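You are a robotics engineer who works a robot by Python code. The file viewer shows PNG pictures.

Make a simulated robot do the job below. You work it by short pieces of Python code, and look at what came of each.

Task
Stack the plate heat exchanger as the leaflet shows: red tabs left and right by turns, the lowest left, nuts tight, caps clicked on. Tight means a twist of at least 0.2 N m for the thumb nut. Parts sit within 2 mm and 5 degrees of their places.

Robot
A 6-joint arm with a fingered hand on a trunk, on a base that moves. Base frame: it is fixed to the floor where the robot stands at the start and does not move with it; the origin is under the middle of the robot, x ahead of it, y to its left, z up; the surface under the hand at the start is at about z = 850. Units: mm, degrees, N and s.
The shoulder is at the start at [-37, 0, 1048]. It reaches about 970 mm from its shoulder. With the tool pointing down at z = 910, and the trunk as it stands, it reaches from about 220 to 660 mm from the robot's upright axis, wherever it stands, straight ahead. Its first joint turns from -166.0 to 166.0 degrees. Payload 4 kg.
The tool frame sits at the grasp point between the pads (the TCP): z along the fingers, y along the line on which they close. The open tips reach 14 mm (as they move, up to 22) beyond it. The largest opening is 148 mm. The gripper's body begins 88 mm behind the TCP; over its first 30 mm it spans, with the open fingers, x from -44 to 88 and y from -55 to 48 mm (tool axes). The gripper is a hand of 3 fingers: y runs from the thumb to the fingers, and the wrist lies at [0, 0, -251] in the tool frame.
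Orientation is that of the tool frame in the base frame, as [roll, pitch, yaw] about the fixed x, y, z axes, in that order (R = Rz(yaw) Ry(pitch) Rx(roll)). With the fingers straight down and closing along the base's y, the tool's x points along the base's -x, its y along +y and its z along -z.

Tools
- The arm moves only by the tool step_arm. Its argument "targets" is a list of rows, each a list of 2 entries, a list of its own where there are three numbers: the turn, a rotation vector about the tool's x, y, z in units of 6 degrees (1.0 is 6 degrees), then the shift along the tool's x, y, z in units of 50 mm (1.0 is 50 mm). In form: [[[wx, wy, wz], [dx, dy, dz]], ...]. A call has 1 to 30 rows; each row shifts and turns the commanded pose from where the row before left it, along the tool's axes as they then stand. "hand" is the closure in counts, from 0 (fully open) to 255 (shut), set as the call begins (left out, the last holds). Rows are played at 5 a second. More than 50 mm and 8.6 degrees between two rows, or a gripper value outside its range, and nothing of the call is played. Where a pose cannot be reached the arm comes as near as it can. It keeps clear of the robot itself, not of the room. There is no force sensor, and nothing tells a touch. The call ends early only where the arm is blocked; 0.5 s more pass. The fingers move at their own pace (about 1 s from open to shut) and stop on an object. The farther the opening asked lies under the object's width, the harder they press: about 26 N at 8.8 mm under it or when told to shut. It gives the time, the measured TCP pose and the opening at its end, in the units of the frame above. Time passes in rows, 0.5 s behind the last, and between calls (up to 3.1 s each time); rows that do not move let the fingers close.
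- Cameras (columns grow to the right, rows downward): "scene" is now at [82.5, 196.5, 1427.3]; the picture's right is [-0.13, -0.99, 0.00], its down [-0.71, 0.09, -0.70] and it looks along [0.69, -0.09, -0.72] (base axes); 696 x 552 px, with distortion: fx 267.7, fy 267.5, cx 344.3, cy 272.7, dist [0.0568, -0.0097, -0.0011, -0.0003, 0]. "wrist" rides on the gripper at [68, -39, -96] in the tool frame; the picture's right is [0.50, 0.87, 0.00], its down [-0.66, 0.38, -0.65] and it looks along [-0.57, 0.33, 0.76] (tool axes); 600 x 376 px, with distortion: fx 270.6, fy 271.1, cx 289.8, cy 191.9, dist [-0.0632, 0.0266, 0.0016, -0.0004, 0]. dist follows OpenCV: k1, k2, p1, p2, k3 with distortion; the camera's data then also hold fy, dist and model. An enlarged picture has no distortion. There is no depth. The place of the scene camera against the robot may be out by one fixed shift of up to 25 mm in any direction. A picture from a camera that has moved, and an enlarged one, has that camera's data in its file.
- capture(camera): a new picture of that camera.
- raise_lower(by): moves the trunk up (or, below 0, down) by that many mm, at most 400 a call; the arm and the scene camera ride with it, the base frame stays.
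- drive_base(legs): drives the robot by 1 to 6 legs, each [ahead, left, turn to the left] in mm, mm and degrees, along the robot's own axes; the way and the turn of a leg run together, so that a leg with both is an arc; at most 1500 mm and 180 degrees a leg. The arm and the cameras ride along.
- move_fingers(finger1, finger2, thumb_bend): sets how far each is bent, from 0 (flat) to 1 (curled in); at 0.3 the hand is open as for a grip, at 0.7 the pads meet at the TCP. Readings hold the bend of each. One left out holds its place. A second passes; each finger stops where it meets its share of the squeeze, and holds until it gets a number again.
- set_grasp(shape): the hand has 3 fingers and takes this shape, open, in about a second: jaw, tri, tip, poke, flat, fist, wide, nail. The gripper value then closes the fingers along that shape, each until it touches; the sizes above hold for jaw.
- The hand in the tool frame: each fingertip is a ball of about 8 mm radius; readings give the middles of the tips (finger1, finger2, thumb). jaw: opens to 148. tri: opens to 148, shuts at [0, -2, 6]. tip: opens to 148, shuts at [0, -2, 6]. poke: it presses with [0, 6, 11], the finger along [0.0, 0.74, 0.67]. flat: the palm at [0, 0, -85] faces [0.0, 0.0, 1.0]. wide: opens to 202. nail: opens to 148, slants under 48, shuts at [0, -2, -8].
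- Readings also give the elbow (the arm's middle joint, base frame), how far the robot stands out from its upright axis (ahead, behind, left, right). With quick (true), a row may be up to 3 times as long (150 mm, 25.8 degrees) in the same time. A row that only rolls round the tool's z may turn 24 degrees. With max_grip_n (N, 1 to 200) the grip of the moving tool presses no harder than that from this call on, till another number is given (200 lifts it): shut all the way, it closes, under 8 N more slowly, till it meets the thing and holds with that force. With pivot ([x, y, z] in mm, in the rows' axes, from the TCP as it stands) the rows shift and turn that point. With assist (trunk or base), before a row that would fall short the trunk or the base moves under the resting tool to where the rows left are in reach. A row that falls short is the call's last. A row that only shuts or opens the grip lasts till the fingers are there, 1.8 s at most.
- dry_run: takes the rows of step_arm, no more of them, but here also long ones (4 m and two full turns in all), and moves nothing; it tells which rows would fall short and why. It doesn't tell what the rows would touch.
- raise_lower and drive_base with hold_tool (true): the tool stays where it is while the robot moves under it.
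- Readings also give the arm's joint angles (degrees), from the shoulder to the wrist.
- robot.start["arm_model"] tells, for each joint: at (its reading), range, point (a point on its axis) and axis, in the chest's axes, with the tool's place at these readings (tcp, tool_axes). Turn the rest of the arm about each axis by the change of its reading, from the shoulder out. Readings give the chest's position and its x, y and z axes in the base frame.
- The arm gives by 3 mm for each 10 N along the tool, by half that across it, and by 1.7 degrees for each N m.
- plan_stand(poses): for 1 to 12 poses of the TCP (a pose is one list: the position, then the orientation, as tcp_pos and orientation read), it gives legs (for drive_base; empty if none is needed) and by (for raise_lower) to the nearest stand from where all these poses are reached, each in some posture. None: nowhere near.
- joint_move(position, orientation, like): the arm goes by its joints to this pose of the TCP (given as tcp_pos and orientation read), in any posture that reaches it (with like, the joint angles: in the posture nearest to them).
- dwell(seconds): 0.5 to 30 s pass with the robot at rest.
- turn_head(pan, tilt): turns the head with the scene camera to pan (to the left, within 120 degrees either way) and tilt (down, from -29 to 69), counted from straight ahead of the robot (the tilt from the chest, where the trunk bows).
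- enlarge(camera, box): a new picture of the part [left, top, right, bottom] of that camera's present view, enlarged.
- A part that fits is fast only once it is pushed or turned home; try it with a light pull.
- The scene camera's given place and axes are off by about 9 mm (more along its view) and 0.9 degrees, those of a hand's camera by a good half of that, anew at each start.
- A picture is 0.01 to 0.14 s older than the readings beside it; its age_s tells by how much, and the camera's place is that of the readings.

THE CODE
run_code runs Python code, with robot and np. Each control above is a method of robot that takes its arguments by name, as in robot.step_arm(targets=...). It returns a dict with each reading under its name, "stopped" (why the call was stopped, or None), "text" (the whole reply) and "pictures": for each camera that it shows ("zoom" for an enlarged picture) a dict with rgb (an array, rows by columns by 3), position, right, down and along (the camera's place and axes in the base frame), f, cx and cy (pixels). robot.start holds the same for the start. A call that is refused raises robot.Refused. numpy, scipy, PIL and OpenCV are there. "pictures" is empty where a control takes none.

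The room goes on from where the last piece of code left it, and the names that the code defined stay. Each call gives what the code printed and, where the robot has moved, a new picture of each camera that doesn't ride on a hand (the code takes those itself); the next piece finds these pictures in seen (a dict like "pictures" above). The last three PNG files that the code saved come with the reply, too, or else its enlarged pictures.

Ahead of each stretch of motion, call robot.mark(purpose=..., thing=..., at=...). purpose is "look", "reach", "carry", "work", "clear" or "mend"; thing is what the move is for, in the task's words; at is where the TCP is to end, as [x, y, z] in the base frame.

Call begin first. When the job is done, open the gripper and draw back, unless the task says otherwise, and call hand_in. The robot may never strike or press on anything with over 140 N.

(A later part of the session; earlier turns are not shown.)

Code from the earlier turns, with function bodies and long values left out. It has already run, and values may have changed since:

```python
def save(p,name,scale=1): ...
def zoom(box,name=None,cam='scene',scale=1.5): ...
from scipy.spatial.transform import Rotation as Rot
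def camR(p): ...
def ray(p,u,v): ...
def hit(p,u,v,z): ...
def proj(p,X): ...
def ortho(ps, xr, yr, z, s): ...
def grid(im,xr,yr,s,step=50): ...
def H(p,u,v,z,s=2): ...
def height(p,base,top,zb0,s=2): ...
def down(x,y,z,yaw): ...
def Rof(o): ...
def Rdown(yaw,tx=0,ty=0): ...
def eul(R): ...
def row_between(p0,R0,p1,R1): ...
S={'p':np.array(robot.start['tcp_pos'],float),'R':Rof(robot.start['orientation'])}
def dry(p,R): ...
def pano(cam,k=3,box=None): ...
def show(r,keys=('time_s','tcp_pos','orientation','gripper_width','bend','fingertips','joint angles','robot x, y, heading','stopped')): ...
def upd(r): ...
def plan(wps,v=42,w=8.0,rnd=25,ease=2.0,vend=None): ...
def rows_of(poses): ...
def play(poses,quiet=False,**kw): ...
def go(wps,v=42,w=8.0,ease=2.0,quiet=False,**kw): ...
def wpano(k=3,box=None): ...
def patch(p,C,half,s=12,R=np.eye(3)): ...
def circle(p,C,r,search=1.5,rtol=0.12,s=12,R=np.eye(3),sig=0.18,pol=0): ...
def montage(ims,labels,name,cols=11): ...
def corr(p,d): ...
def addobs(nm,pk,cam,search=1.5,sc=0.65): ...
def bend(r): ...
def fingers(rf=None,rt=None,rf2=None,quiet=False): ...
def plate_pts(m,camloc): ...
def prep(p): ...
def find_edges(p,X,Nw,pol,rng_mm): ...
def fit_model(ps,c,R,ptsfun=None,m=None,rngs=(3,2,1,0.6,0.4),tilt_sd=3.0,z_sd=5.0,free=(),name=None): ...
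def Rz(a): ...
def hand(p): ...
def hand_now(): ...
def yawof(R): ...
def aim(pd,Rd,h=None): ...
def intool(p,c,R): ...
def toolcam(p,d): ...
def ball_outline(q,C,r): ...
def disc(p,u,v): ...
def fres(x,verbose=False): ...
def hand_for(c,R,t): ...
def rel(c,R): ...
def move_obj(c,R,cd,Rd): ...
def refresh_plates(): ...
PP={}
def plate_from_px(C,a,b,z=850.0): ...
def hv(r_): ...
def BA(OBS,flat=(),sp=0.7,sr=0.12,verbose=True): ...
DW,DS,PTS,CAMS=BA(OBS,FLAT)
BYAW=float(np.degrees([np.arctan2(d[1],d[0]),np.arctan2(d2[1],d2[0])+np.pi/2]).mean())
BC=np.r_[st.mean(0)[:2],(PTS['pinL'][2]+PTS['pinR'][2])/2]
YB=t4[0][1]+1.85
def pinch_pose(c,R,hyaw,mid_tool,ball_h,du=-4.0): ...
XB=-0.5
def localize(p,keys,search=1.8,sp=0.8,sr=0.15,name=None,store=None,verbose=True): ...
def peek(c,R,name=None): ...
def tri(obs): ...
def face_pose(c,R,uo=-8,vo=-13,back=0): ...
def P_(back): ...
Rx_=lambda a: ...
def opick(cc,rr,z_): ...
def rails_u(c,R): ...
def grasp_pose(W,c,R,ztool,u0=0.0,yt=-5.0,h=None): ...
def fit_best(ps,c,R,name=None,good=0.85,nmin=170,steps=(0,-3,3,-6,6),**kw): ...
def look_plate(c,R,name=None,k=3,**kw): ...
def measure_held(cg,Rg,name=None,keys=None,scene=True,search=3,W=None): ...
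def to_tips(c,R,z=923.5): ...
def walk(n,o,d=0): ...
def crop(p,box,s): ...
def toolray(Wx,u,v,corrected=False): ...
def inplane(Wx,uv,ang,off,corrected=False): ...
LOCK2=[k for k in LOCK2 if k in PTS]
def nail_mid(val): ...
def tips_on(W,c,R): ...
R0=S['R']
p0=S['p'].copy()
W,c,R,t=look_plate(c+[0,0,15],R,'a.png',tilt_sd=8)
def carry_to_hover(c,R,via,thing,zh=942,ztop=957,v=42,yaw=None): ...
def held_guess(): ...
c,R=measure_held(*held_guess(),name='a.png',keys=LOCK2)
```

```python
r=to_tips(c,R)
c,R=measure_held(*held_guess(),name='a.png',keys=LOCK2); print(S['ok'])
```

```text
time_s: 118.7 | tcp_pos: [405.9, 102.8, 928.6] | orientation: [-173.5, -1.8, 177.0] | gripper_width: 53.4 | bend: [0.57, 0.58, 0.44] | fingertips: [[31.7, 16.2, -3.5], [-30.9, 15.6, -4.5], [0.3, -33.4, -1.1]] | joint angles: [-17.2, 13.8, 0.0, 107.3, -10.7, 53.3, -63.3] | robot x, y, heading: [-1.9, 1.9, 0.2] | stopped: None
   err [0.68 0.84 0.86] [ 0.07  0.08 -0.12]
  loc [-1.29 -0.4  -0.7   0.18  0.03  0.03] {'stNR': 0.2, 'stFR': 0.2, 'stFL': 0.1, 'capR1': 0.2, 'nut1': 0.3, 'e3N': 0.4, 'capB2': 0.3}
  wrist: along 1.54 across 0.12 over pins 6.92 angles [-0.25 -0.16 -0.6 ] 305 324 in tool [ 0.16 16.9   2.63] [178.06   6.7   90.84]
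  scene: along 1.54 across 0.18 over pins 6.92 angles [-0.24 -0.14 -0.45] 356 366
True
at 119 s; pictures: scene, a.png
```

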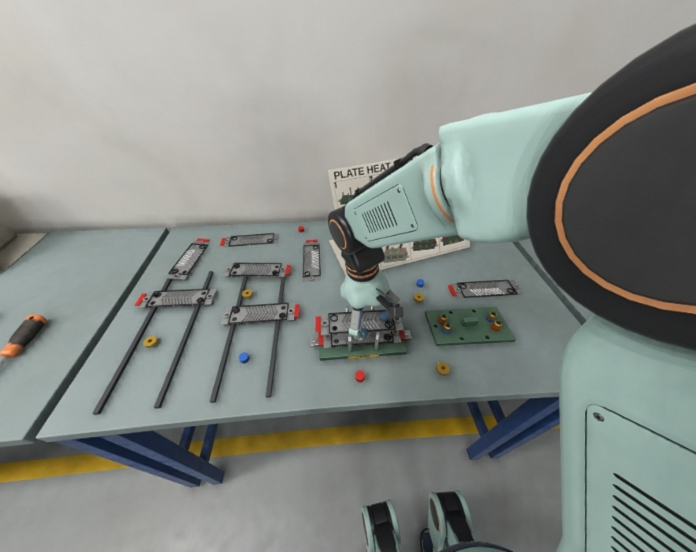

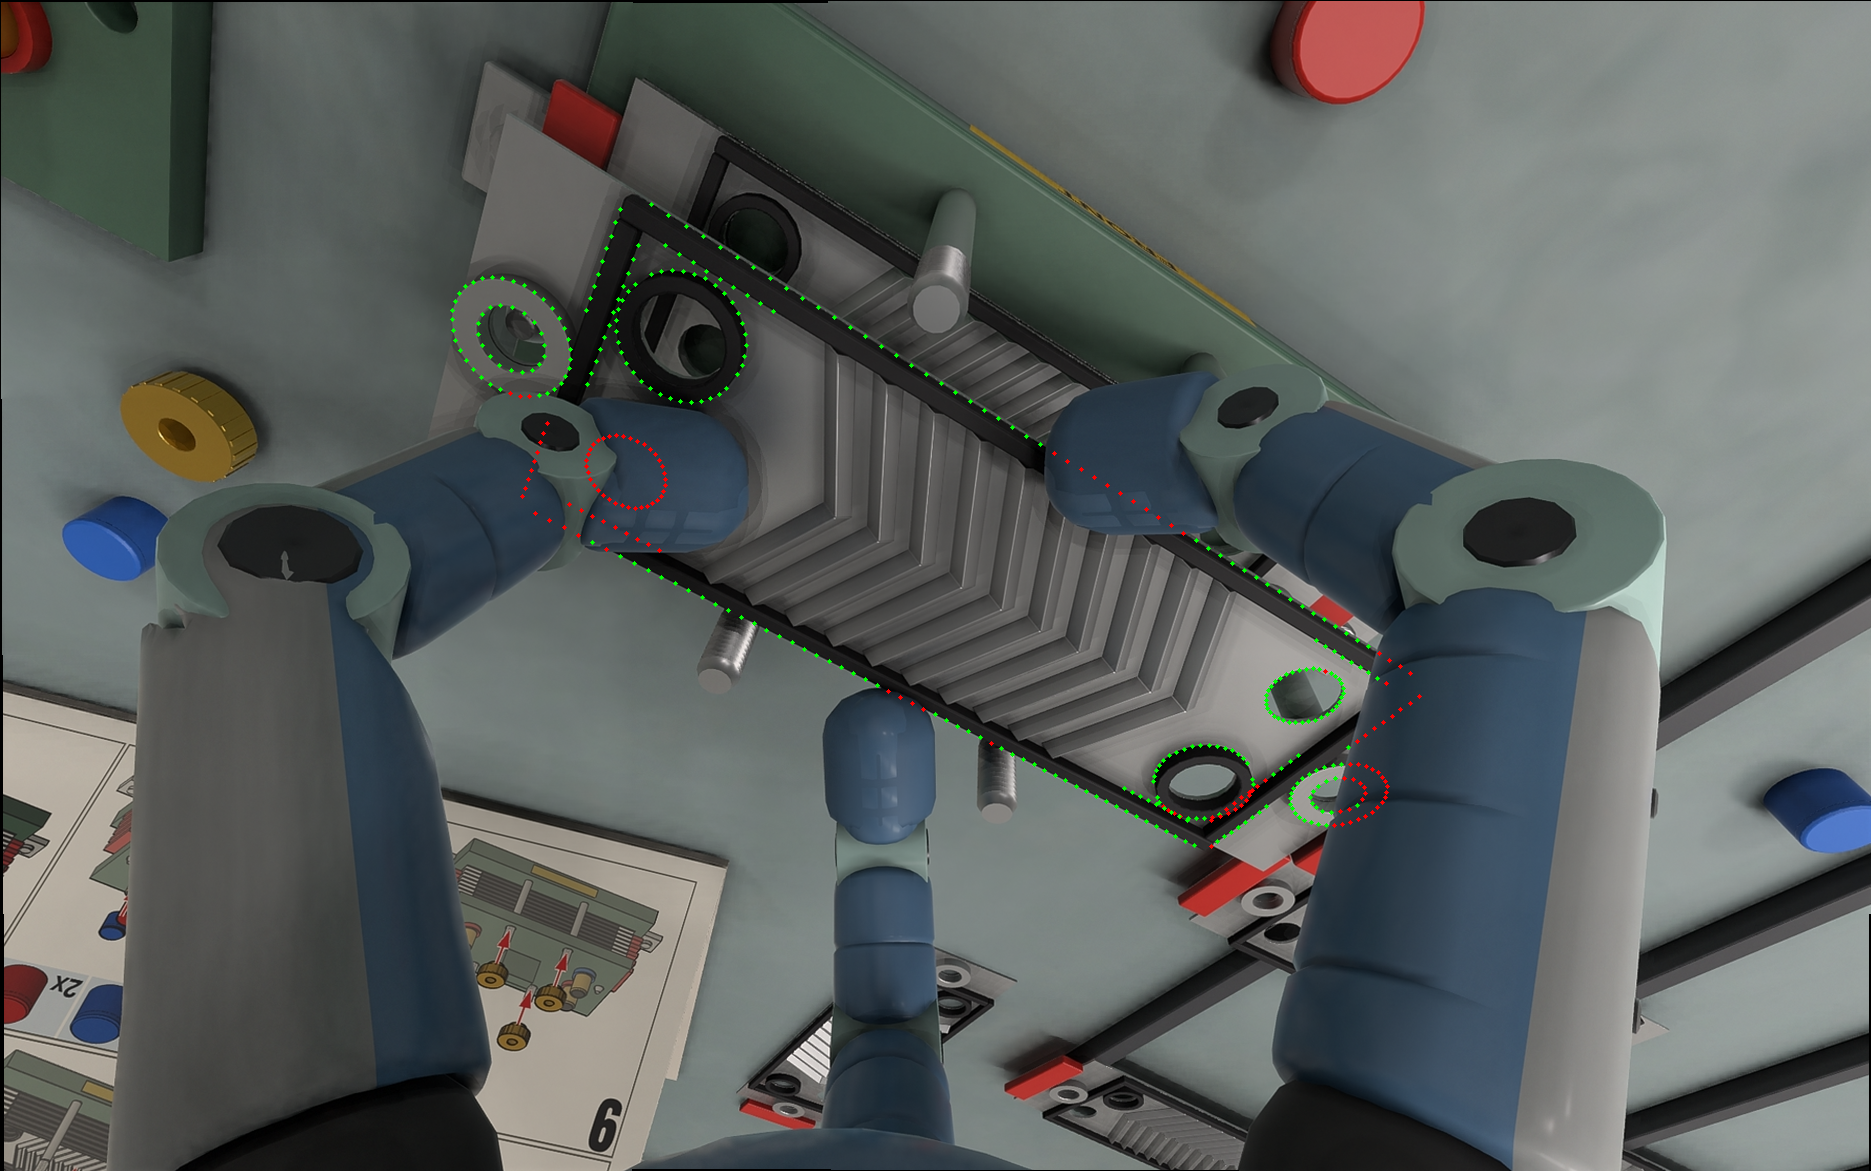

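```python
def engage(c,R,z=911.5,du=0.0):
    y=BYAW+180*round((yawof(R)-BYAW)/180)
    pc,Rc=move_obj(c,R,np.r_[BC[:2],z]+du*Rz(BYAW)[:,0],Rz(y)); p0=S['p'].copy()
    return go([(np.r_[pc[:2],p0[2]-1.5],Rc,3),(pc,Rc,6)],ease=1.2)
r=engage(c,R,du=0.3)
c2,R2,t2,i=peek(c,R,'a.png')
```

```text
time_s: 120.0 | tcp_pos: [406.6, 101.5, 914.7] | orientation: [-173.4, -1.7, 177.6] | gripper_width: 50.4 | bend: [0.58, 0.58, 0.48] | fingertips: [[32.9, 16.2, -6.9], [-32.0, 14.9, -6.9], [-0.5, -33.0, -7.0]] | joint angles: [-16.9, 15.0, 0.0, 108.1, -11.1, 51.3, -63.6] | robot x, y, heading: [-1.9, 1.9, 0.2] | stopped: None
   err [ 1.15  0.8  -0.44] [ 0.02 -0.28 -0.08]
  peek: along 0.39 across 1.25 over pins -4.84 angles [ 1.59 -0.49  0.02] top z 912.4 297 in tool [-0.27 17.42 -0.11] [-179.99    7.03   90.71]
at 120 s; pictures: scene, a.png
```

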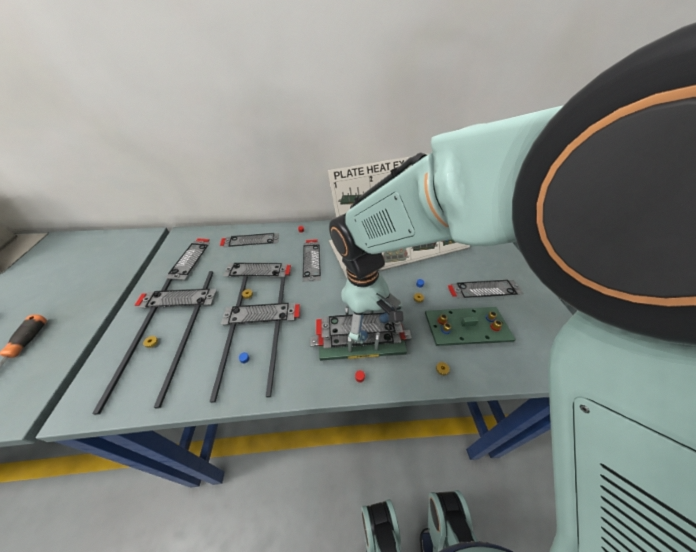

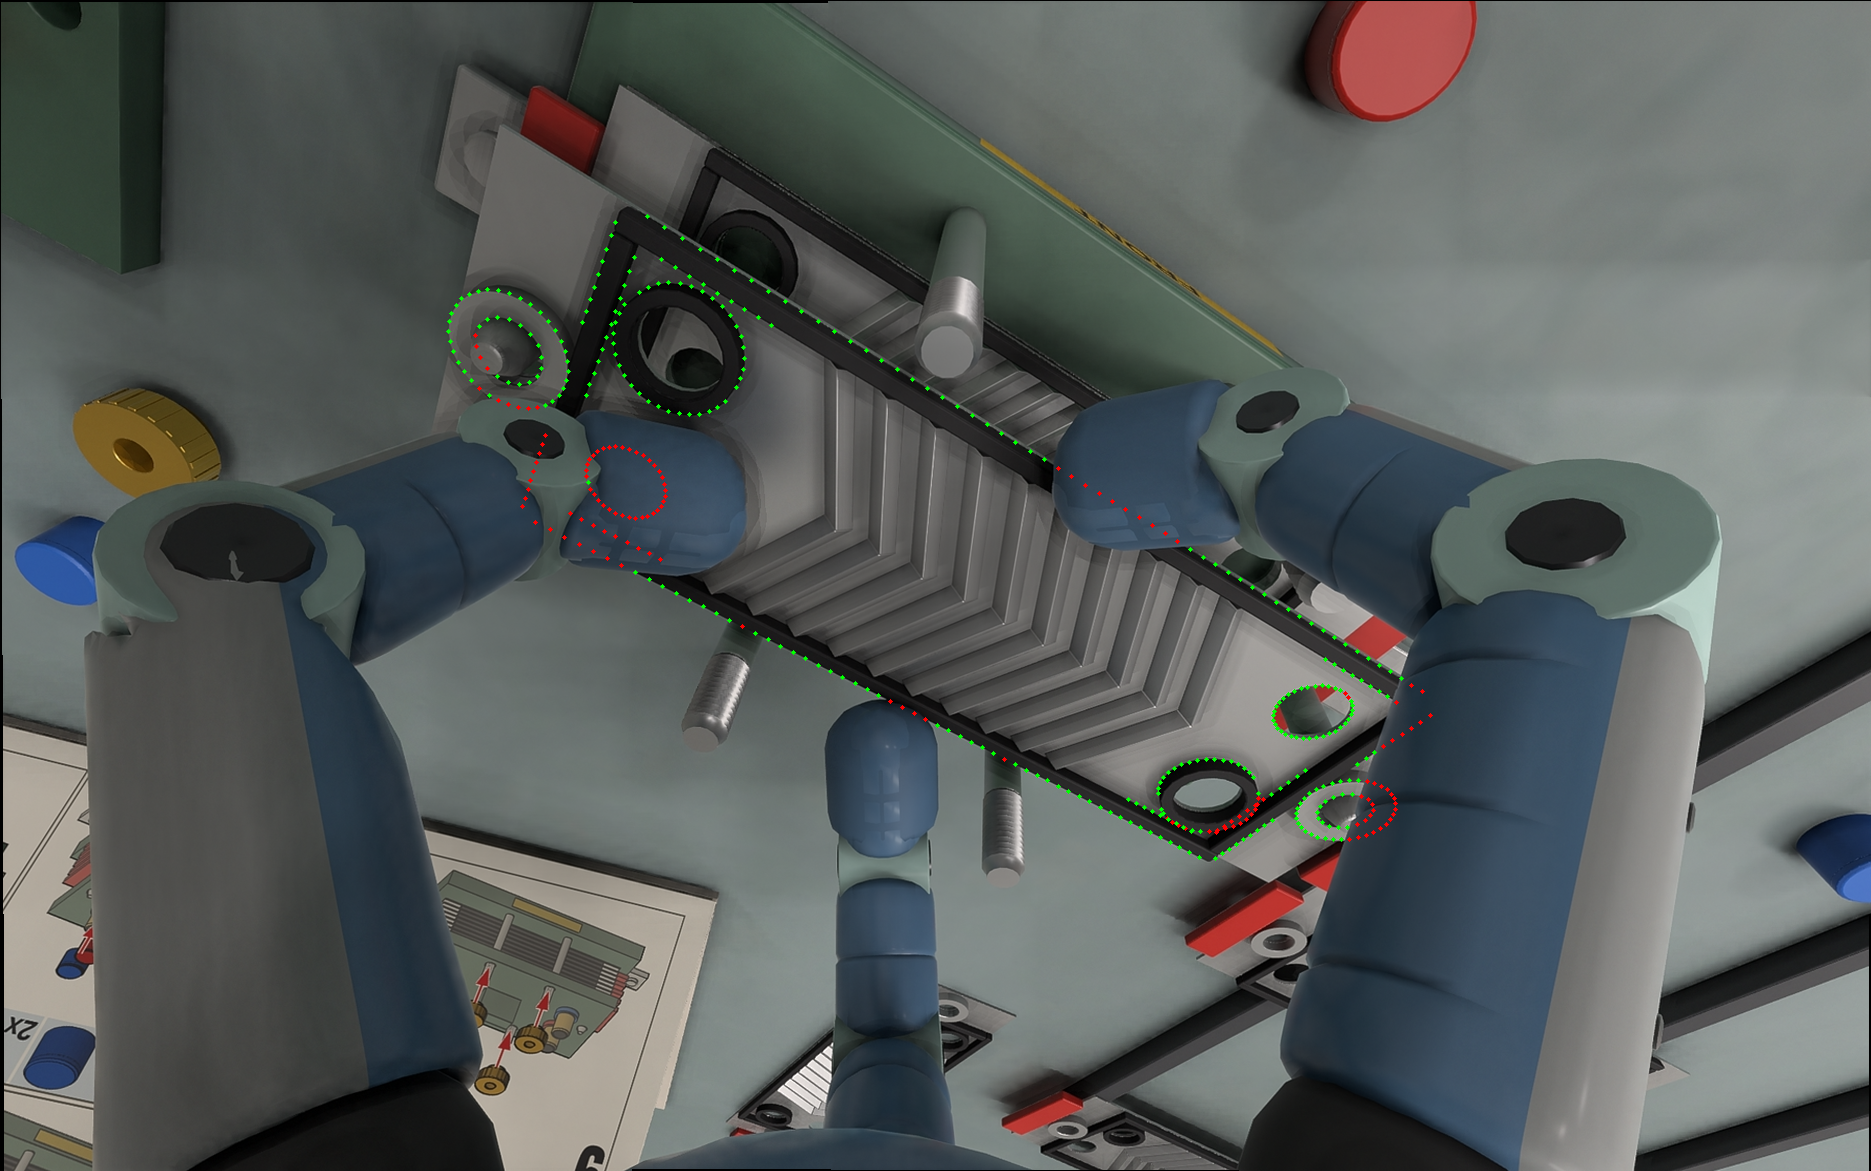

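```python
Wq=wpano(3); hp,hR=hand(Wq)
J={}
for lab,ang,dj,mj in[('thumb',-90,(534,438),(236,543)),('f1',25.5,(1267,411),(1565,534))]:
    e=np.array([np.cos(np.radians(ang)),np.sin(np.radians(ang)),0])
    for nm,uv,off in(('dist',dj,8),('mid',mj,9.5)):
        a=inplane(Wq,uv,ang,off); X=a[0]*e+[0,0,a[1]]; J[lab,nm]=(X-t2[0])@t2[1]
        print(lab,nm,a,'in plate frame',J[lab,nm].round(1))
print((S['tips']-t2[0])@t2[1])
```

```text
thumb dist [ 51.7 -16.5] in plate frame [-66.6  -0.6  24.7]
thumb mid [ 64.9 -47.7] in plate frame [-75.9  -0.7  57.3]
f1 dist [ 55.6 -21.1] in plate frame [ 8.4 50.5 20.1]
f1 mid [ 66.3 -53.6] in plate frame [16.8 60.3 51.8]
[[ -0.79  33.16   6.93]
 [ -1.27 -31.76   7.  ]
 [-49.19  -0.86  13.01]]
at 120 s; pictures: 1397_zoom.png, 1398_zoom.png, 1399_zoom.png
```

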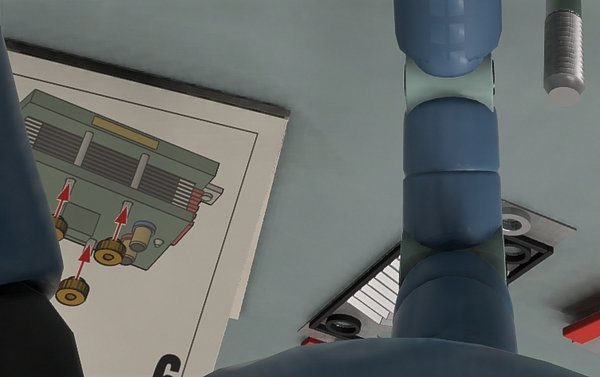

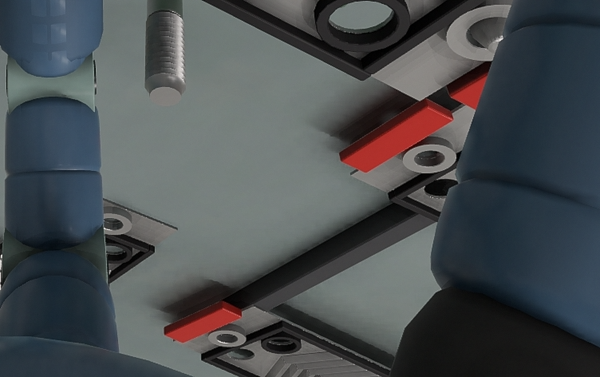

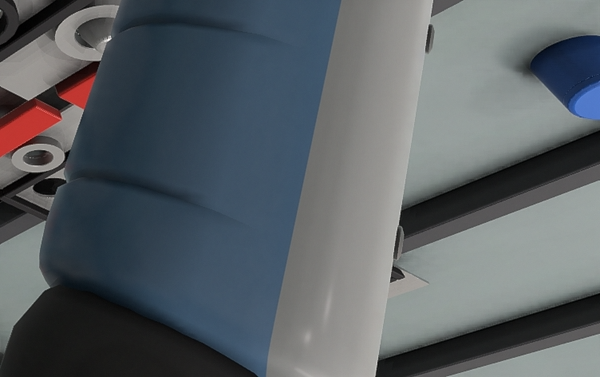

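```python
p0=S['p'].copy(); R0=S['R']
r=go([(p0+[0.3,0,-23],R0,10)],ease=1.3)
c2,R2,t2,i=peek(c,R,'a.png')
```

```text
time_s: 121.3 | tcp_pos: [405.4, 100.7, 891.4] | orientation: [-173.3, -1.7, 177.5] | gripper_width: 51.2 | bend: [0.58, 0.57, 0.48] | fingertips: [[32.1, 16.3, -6.8], [-31.1, 18.2, -7.0], [-0.5, -33.0, -7.0]] | joint angles: [-16.8, 17.1, 0.0, 109.2, -11.7, 48.3, -62.7] | robot x, y, heading: [-1.9, 1.9, 0.2] | stopped: None
   err [-0.35 -0.   -0.74] [ 0.12 -0.27  0.02]
  peek: along 0.68 across 2.72 over pins -26.87 angles [ 0.06  3.41 -1.12] top z 890.4 95 in tool [ 1.22 16.94  0.77] [178.63   3.38  91.85]
at 121 s; pictures: scene, a.png
```

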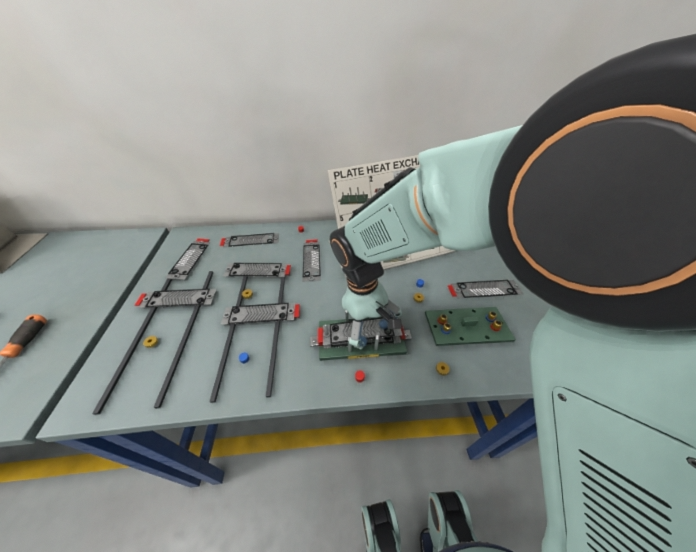

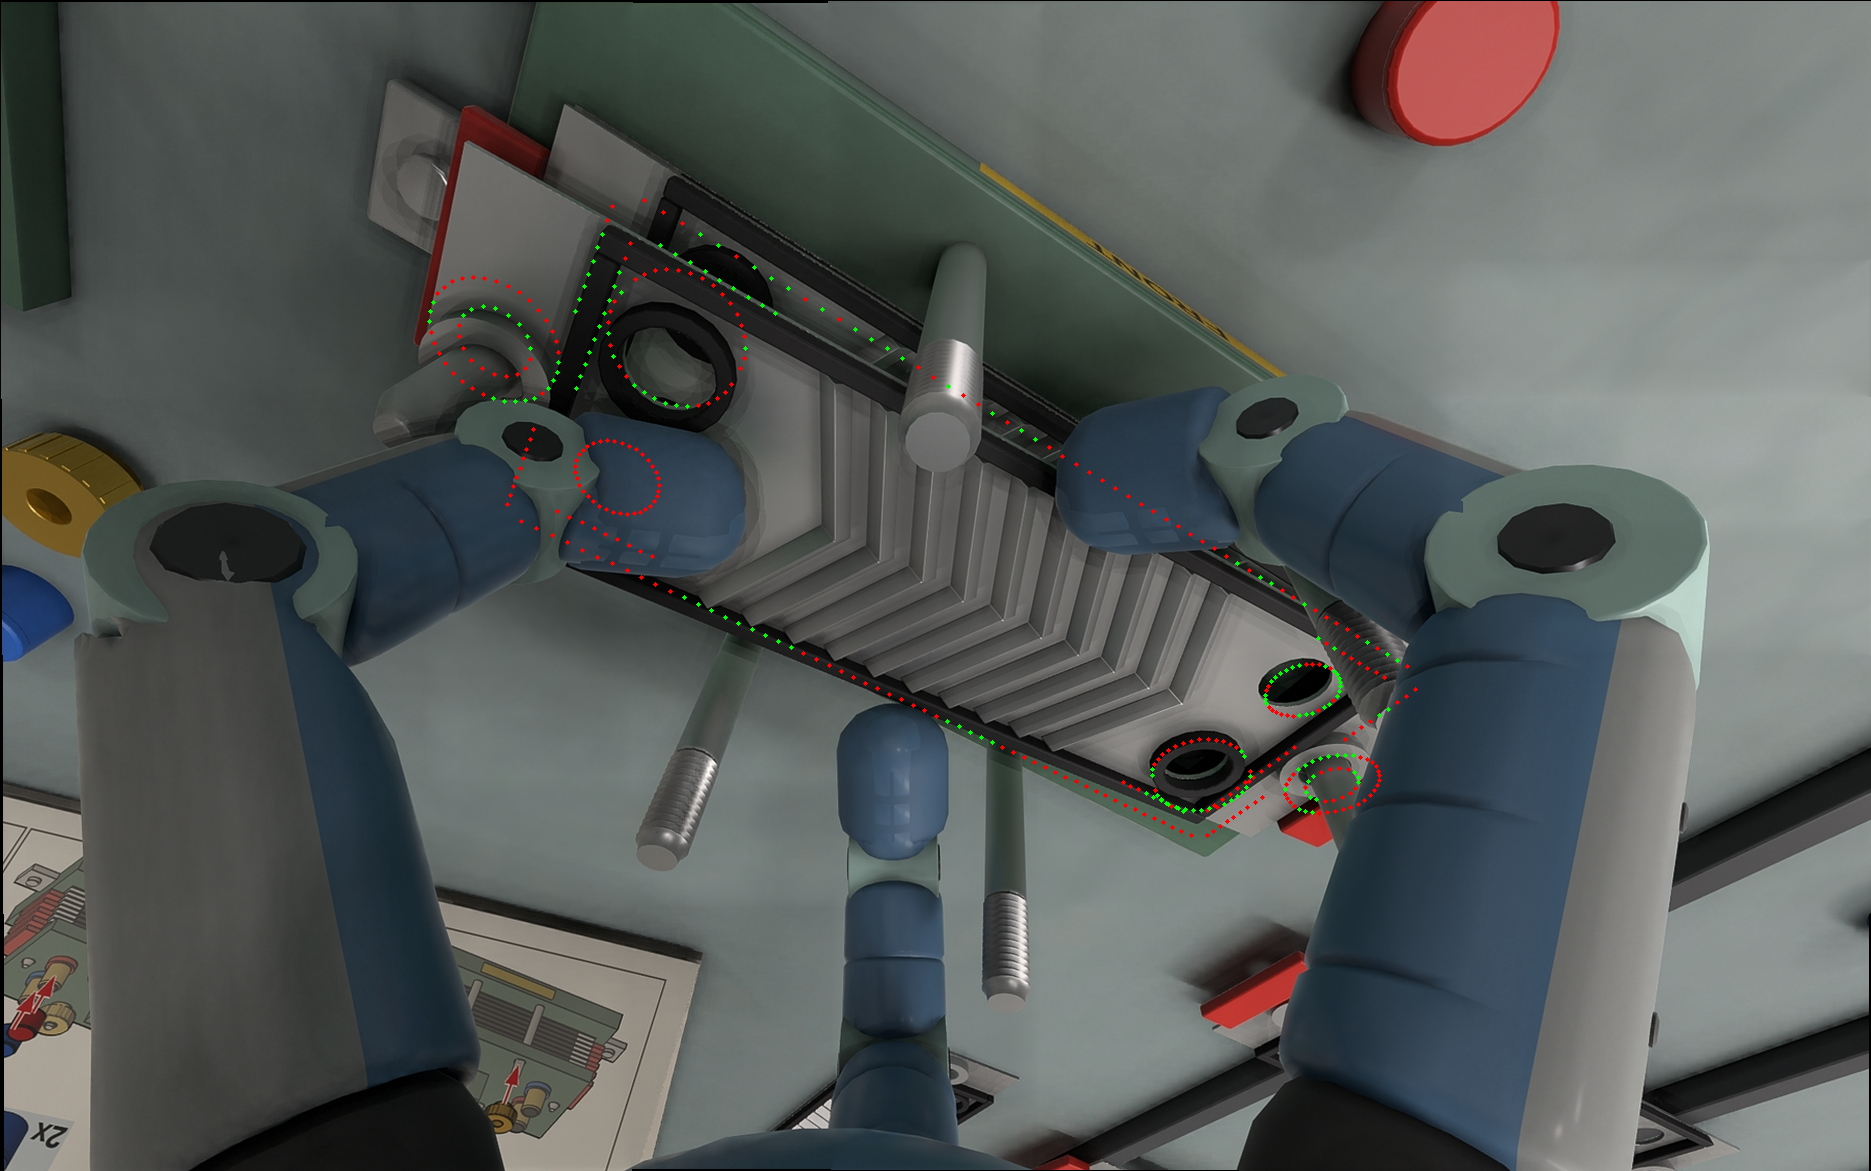

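```python
def fit_pitch(Cs,c0,R0,pits=(0,4,-4,8,-8,12,-12),dzs=(0,-3,-6,3),name=None):
    best=None
    for pt in pits:
        for dz in dzs:
            c1,R1,i=fit_model(Cs,c0+[0,0,dz],R0@Rot.from_rotvec([0,pt,0],degrees=True).as_matrix(),tilt_sd=15)
            if best is None or i['inl']>best[2]['inl']: best=(c1,R1,i)
            if i['inl']>230 and i['inl']>0.85*i['n']: break
        else: continue
        break
    return fit_model(Cs,best[0],best[1],rngs=(1,0.6,0.4),tilt_sd=15,name=name)
Wq=wpano(3); c2,R2,i=fit_pitch([corr(Wq,DW)],np.r_[BC[:2],889],Rz(BYAW),pits=(8,6,10,4),name='a.png'); print(rel(c2,R2),c2[2],i['inl'],i['n']); print(tips_on(Wq,c2,R2))
zb=zoom([300,290,430,393],'b.png',scale=2)
```

```text
along 1.57 across 0.61 over pins -27.48 angles [ 1.93  6.2  -0.04] 889.7640264235132 266 290
[[ -1.98  33.04   7.81]
 [  0.85 -30.12   8.39]
 [-50.79  -0.27   8.71]]
at 121 s; pictures: a.png, b.png
```

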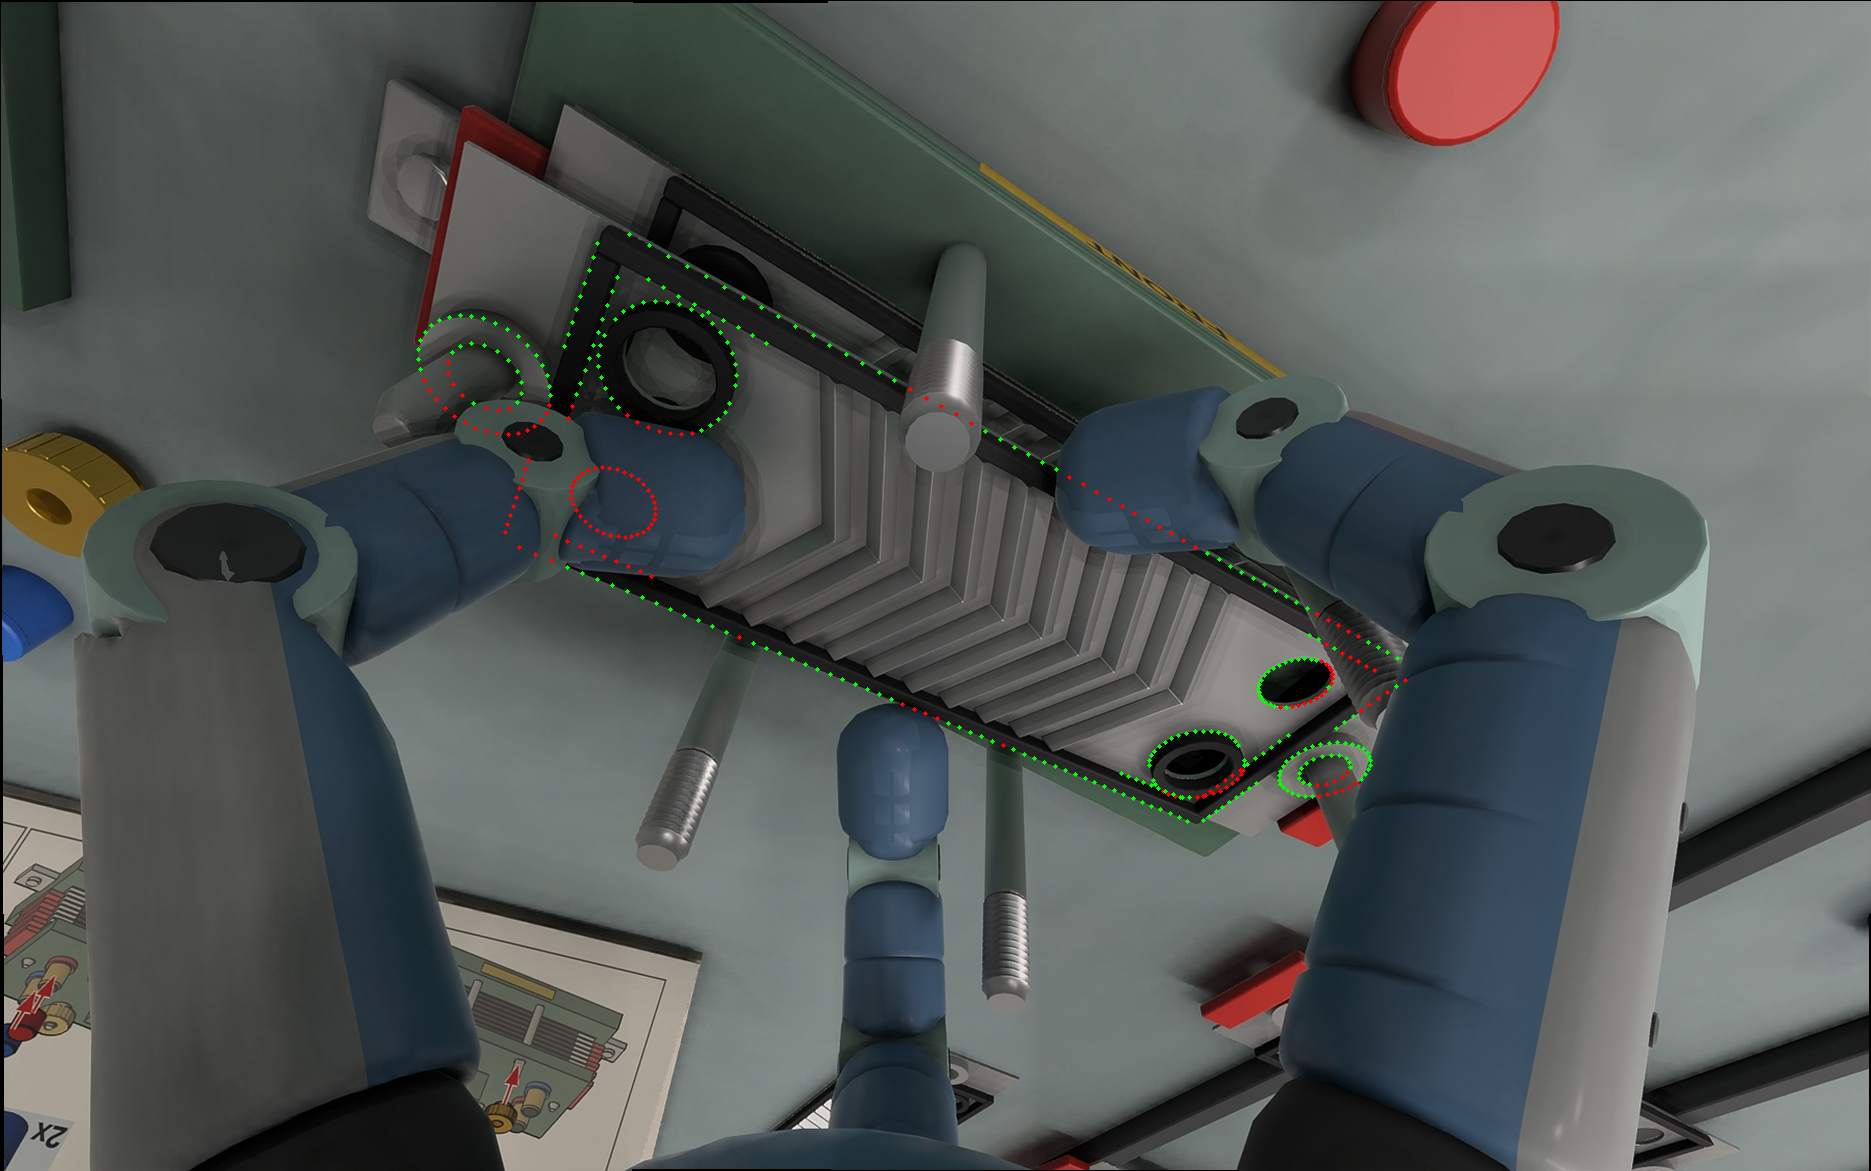

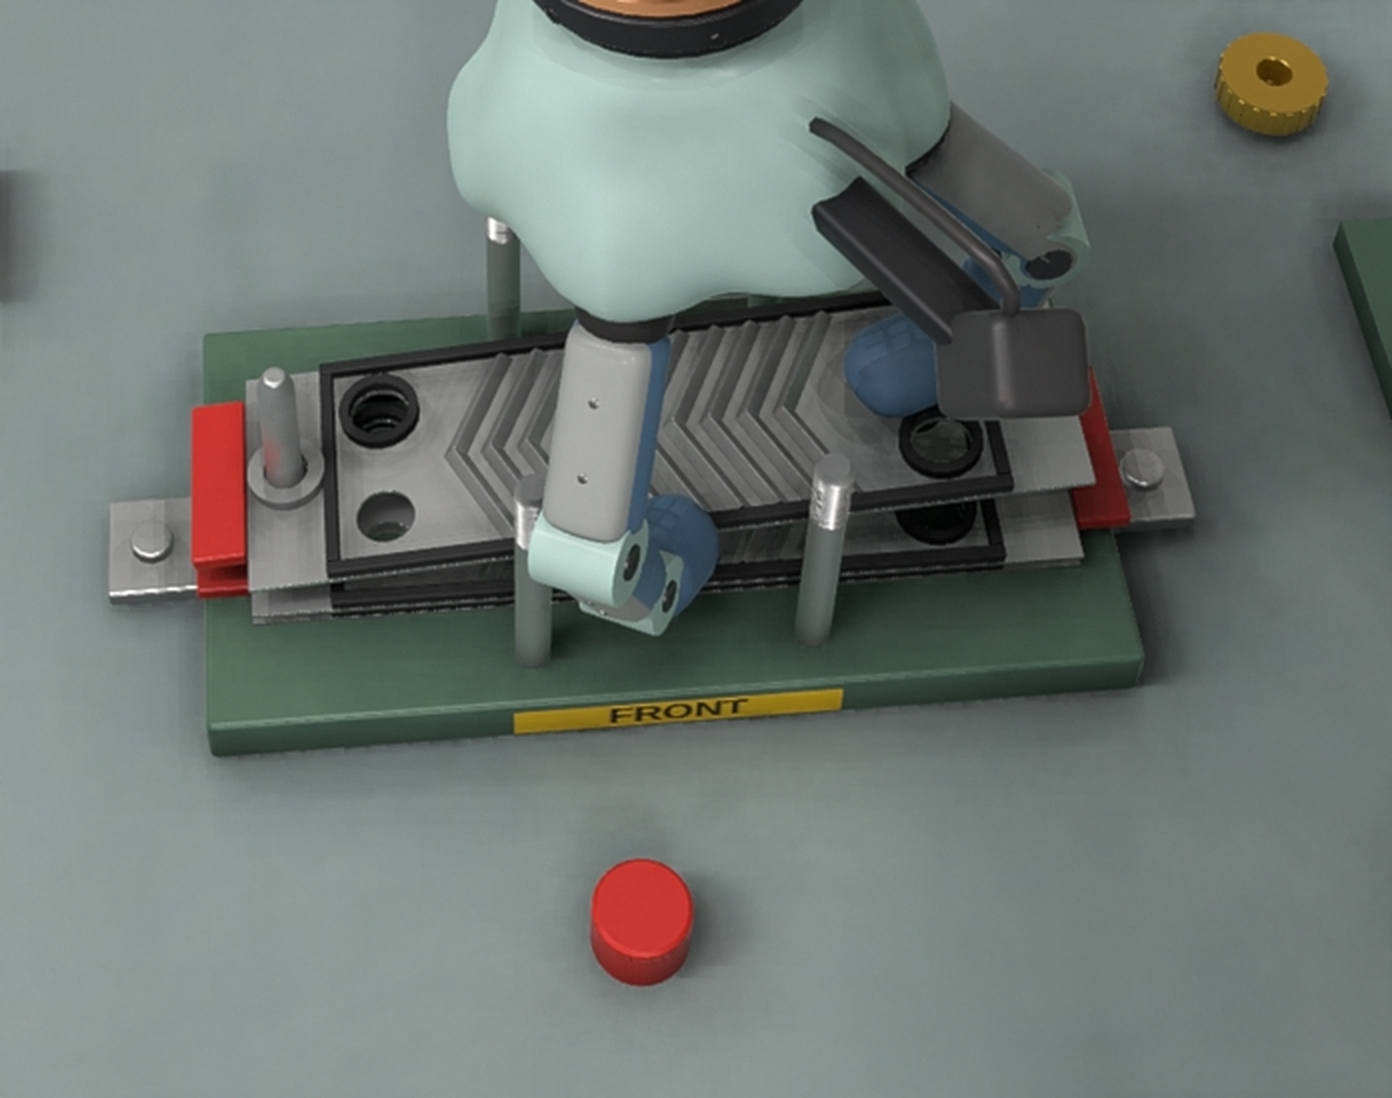

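```python
robot.mark(purpose='clear',thing='third plate',at=[405,101,960])
r=play([(S['p'].copy(),S['R'])]*2,hand=140)
Wq=wpano(3); c2,R2,i=fit_pitch([corr(Wq,DW)],np.r_[BC[:2],874.5],Rz(BYAW),pits=(0,6,3),dzs=(0,4,8,12),name='a.png'); print(rel(c2,R2),c2[2],i['inl'],i['n']); print(tips_on(Wq,c2,R2))
```

```text
time_s: 122.6 | tcp_pos: [406.6, 99.9, 891.6] | orientation: [-173.3, -1.8, 177.5] | gripper_width: 67.3 | bend: [0.56, 0.55, 0.48] | fingertips: [[27.4, 24.4, 2.7], [-29.2, 22.1, 3.3], [0.0, -41.0, 2.4]] | joint angles: [-16.9, 17.2, 0.0, 109.2, -11.7, 48.3, -62.7] | robot x, y, heading: [-1.9, 1.9, 0.2] | stopped: None
   err [ 0.85 -0.8  -0.54] [ 0.12 -0.17  0.  ]
along 1.91 across -0.26 over pins -40.83 angles [-0.38 -0.01  0.08] 876.4123935993294 267 281
[[  6.18  27.83  11.83]
 [  4.46 -28.75   9.44]
 [-58.43  -0.57  18.73]]
at 123 s; pictures: scene, a.png
```

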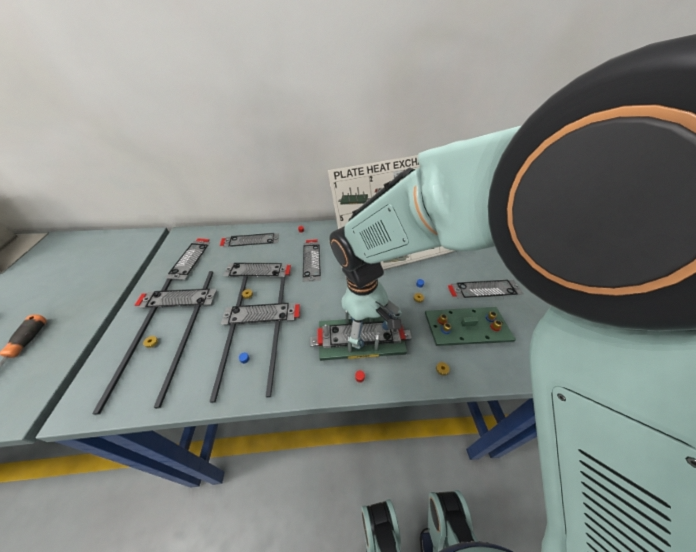

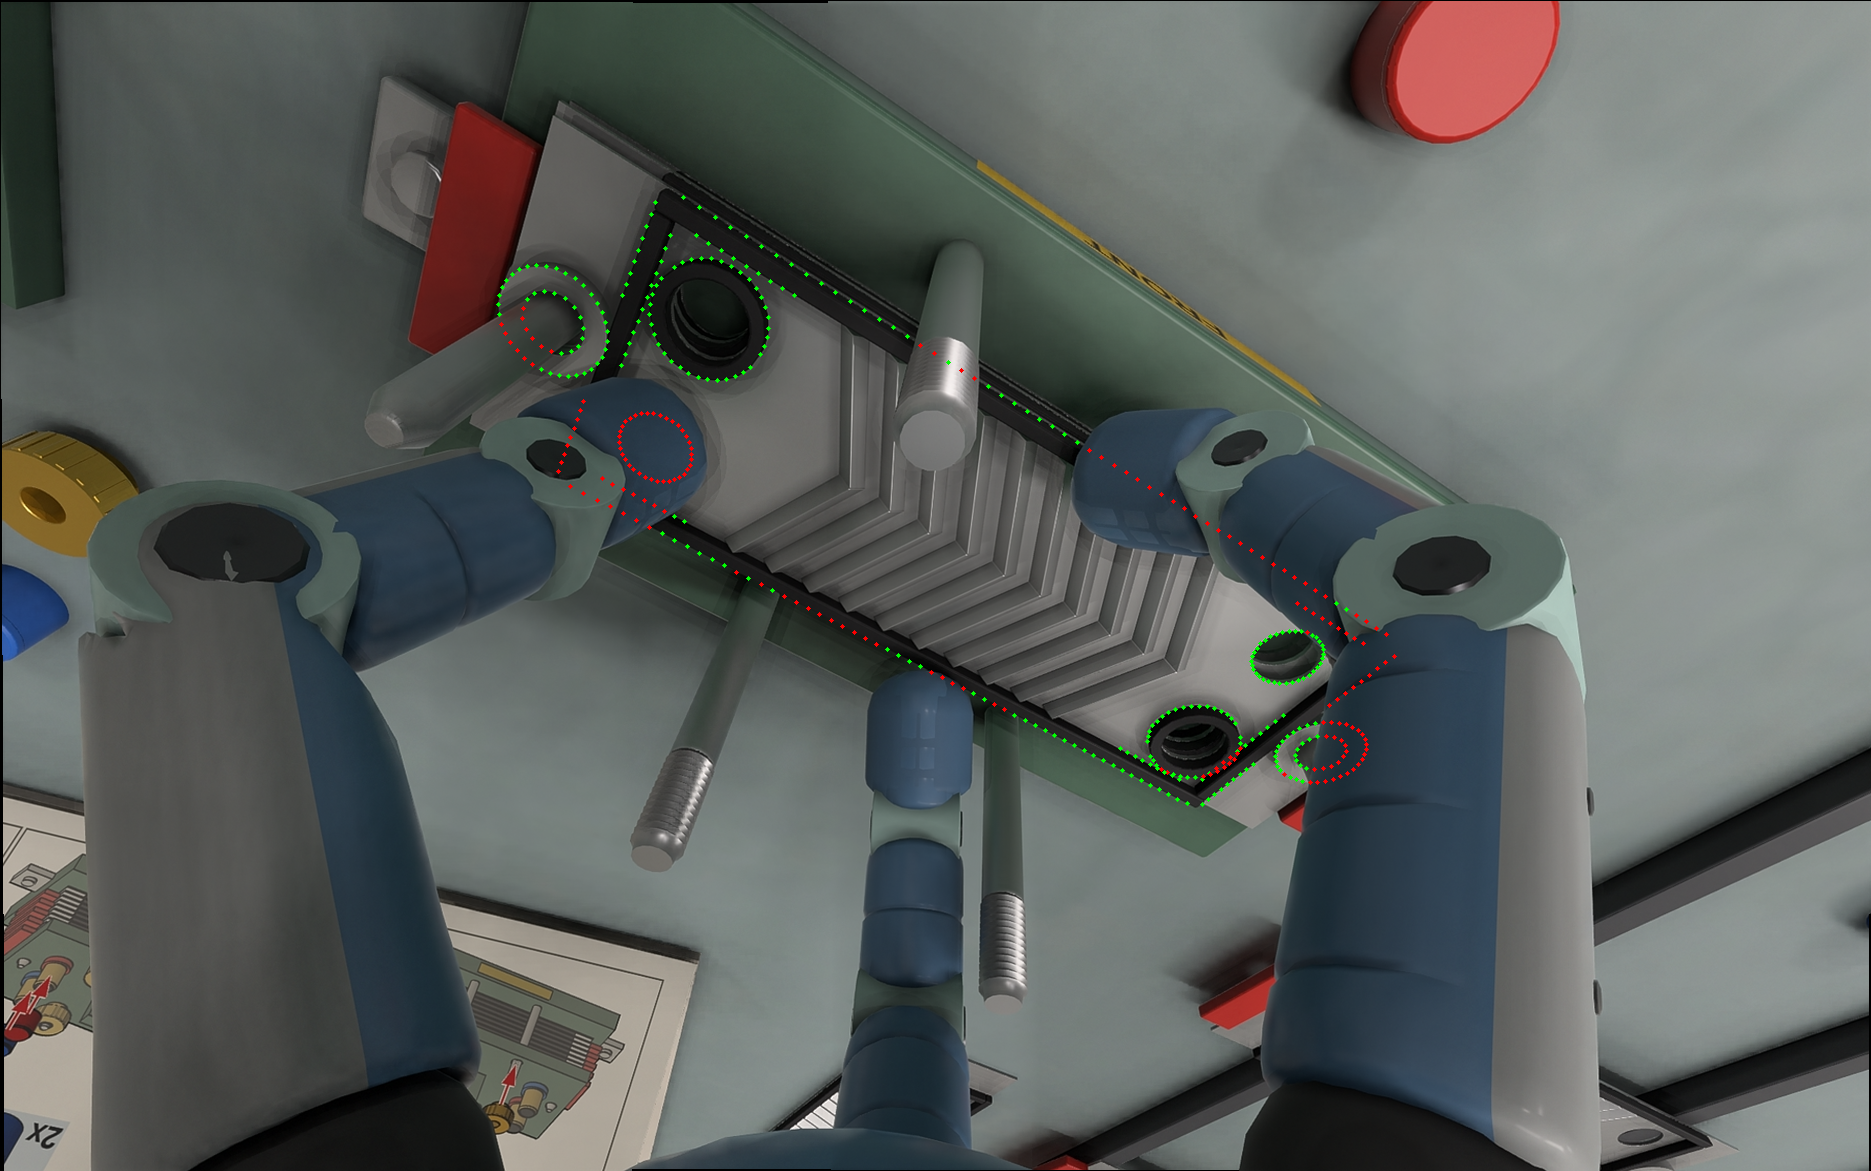

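```python
p0=S['p'].copy()
cE,RE=PP['E']; print(cE,eul(RE),rails_u(cE,RE))
r=go([(np.r_[p0[:2],952],S['R'],30)],ease=1.2,quiet=True)
h=hand_now()
def grasp_pose(W,c,R,ztool,u0=0.0,yt=-5.0,h=None,hyaw=None):
    """three-finger grip; u0: where along the plate (its own u) the hand's middle sits"""
    h=h or hand(W); y=yawof(R); hyaw=87 if hyaw is None else hyaw
    Rd=Rdown(y+180*round((hyaw-y)/180))
    return aim(c+u0*R[:,0]-Rd@np.array([XB,yt+YB,ztool]),Rd,h)
pg,Rg=grasp_pose(None,cE,RE,3.5,u0=-9,yt=-5.8,h=h); print(pg,eul(Rg))
robot.mark(purpose='reach',thing='fourth plate',at=[float(v) for v in pg.round()])
p0=S['p'].copy()
ps=plan([(p0+[8,25,16],S['R']@Rz(8)),(pg+[-10,-30,85],Rg@Rz(-8)),(pg+[0,0,32],Rg,30)],ease=2.0)
d=robot.dry_run(targets=rows_of(ps))['text']; print(len(ps),d); assert 'every row' in d
r=play(ps,hand=hv(63),max_grip_n=200)
W,c,R,t=look_plate(cE,RE,'a.png'); print(tips_on(W,c,R), rails_u(c,R))
```

```text
[510.53 363.95 862.46] [  0.     0.   -93.59] [[-272.0, -272.4], [-163.5, -164.1], [-59.7, -60.3], [49.5, 48.9]]
[517.07 372.62 865.26] [-179.98   -0.25   86.49]
15 every row is in reach
fingertips at the last pose, as now bent (base frame): [[541.0, 408.0, 896.0], [536.0, 338.0, 895.0], [476.0, 376.0, 895.0]]
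time_s: 127.3 | tcp_pos: [517.6, 373.2, 897.7] | orientation: [-180.0, -0.2, 86.5] | gripper_width: 107.4 | bend: [0.4, 0.4, 0.42] | fingertips: [[54.9, 32.2, 5.7], [-53.1, 30.5, 6.0], [-0.3, -62.7, 5.9]] | joint angles: [-35.2, 46.9, 0.0, 54.3, -6.2, 70.3, 40.4] | robot x, y, heading: [-1.9, 1.9, 0.2] | stopped: None
   err [0.53 0.58 0.44] [-0.02 -0.05 -0.01]
  plate [509.87 365.05 861.88] [ -0.25  -0.05 -93.53] 412 423 in tool [-9.25 -7.12 35.12] [179.63   0.25 179.97] hand-cmd [ 0.4   1.1  -0.21]
[[-64.    39.16  29.96]
 [ 44.    37.41  29.17]
 [ -8.85 -55.76  28.91]] [[-271.0, -271.4], [-162.5, -163.0], [-58.7, -59.3], [50.5, 50.0]]
at 127 s; pictures: scene, a.png
```

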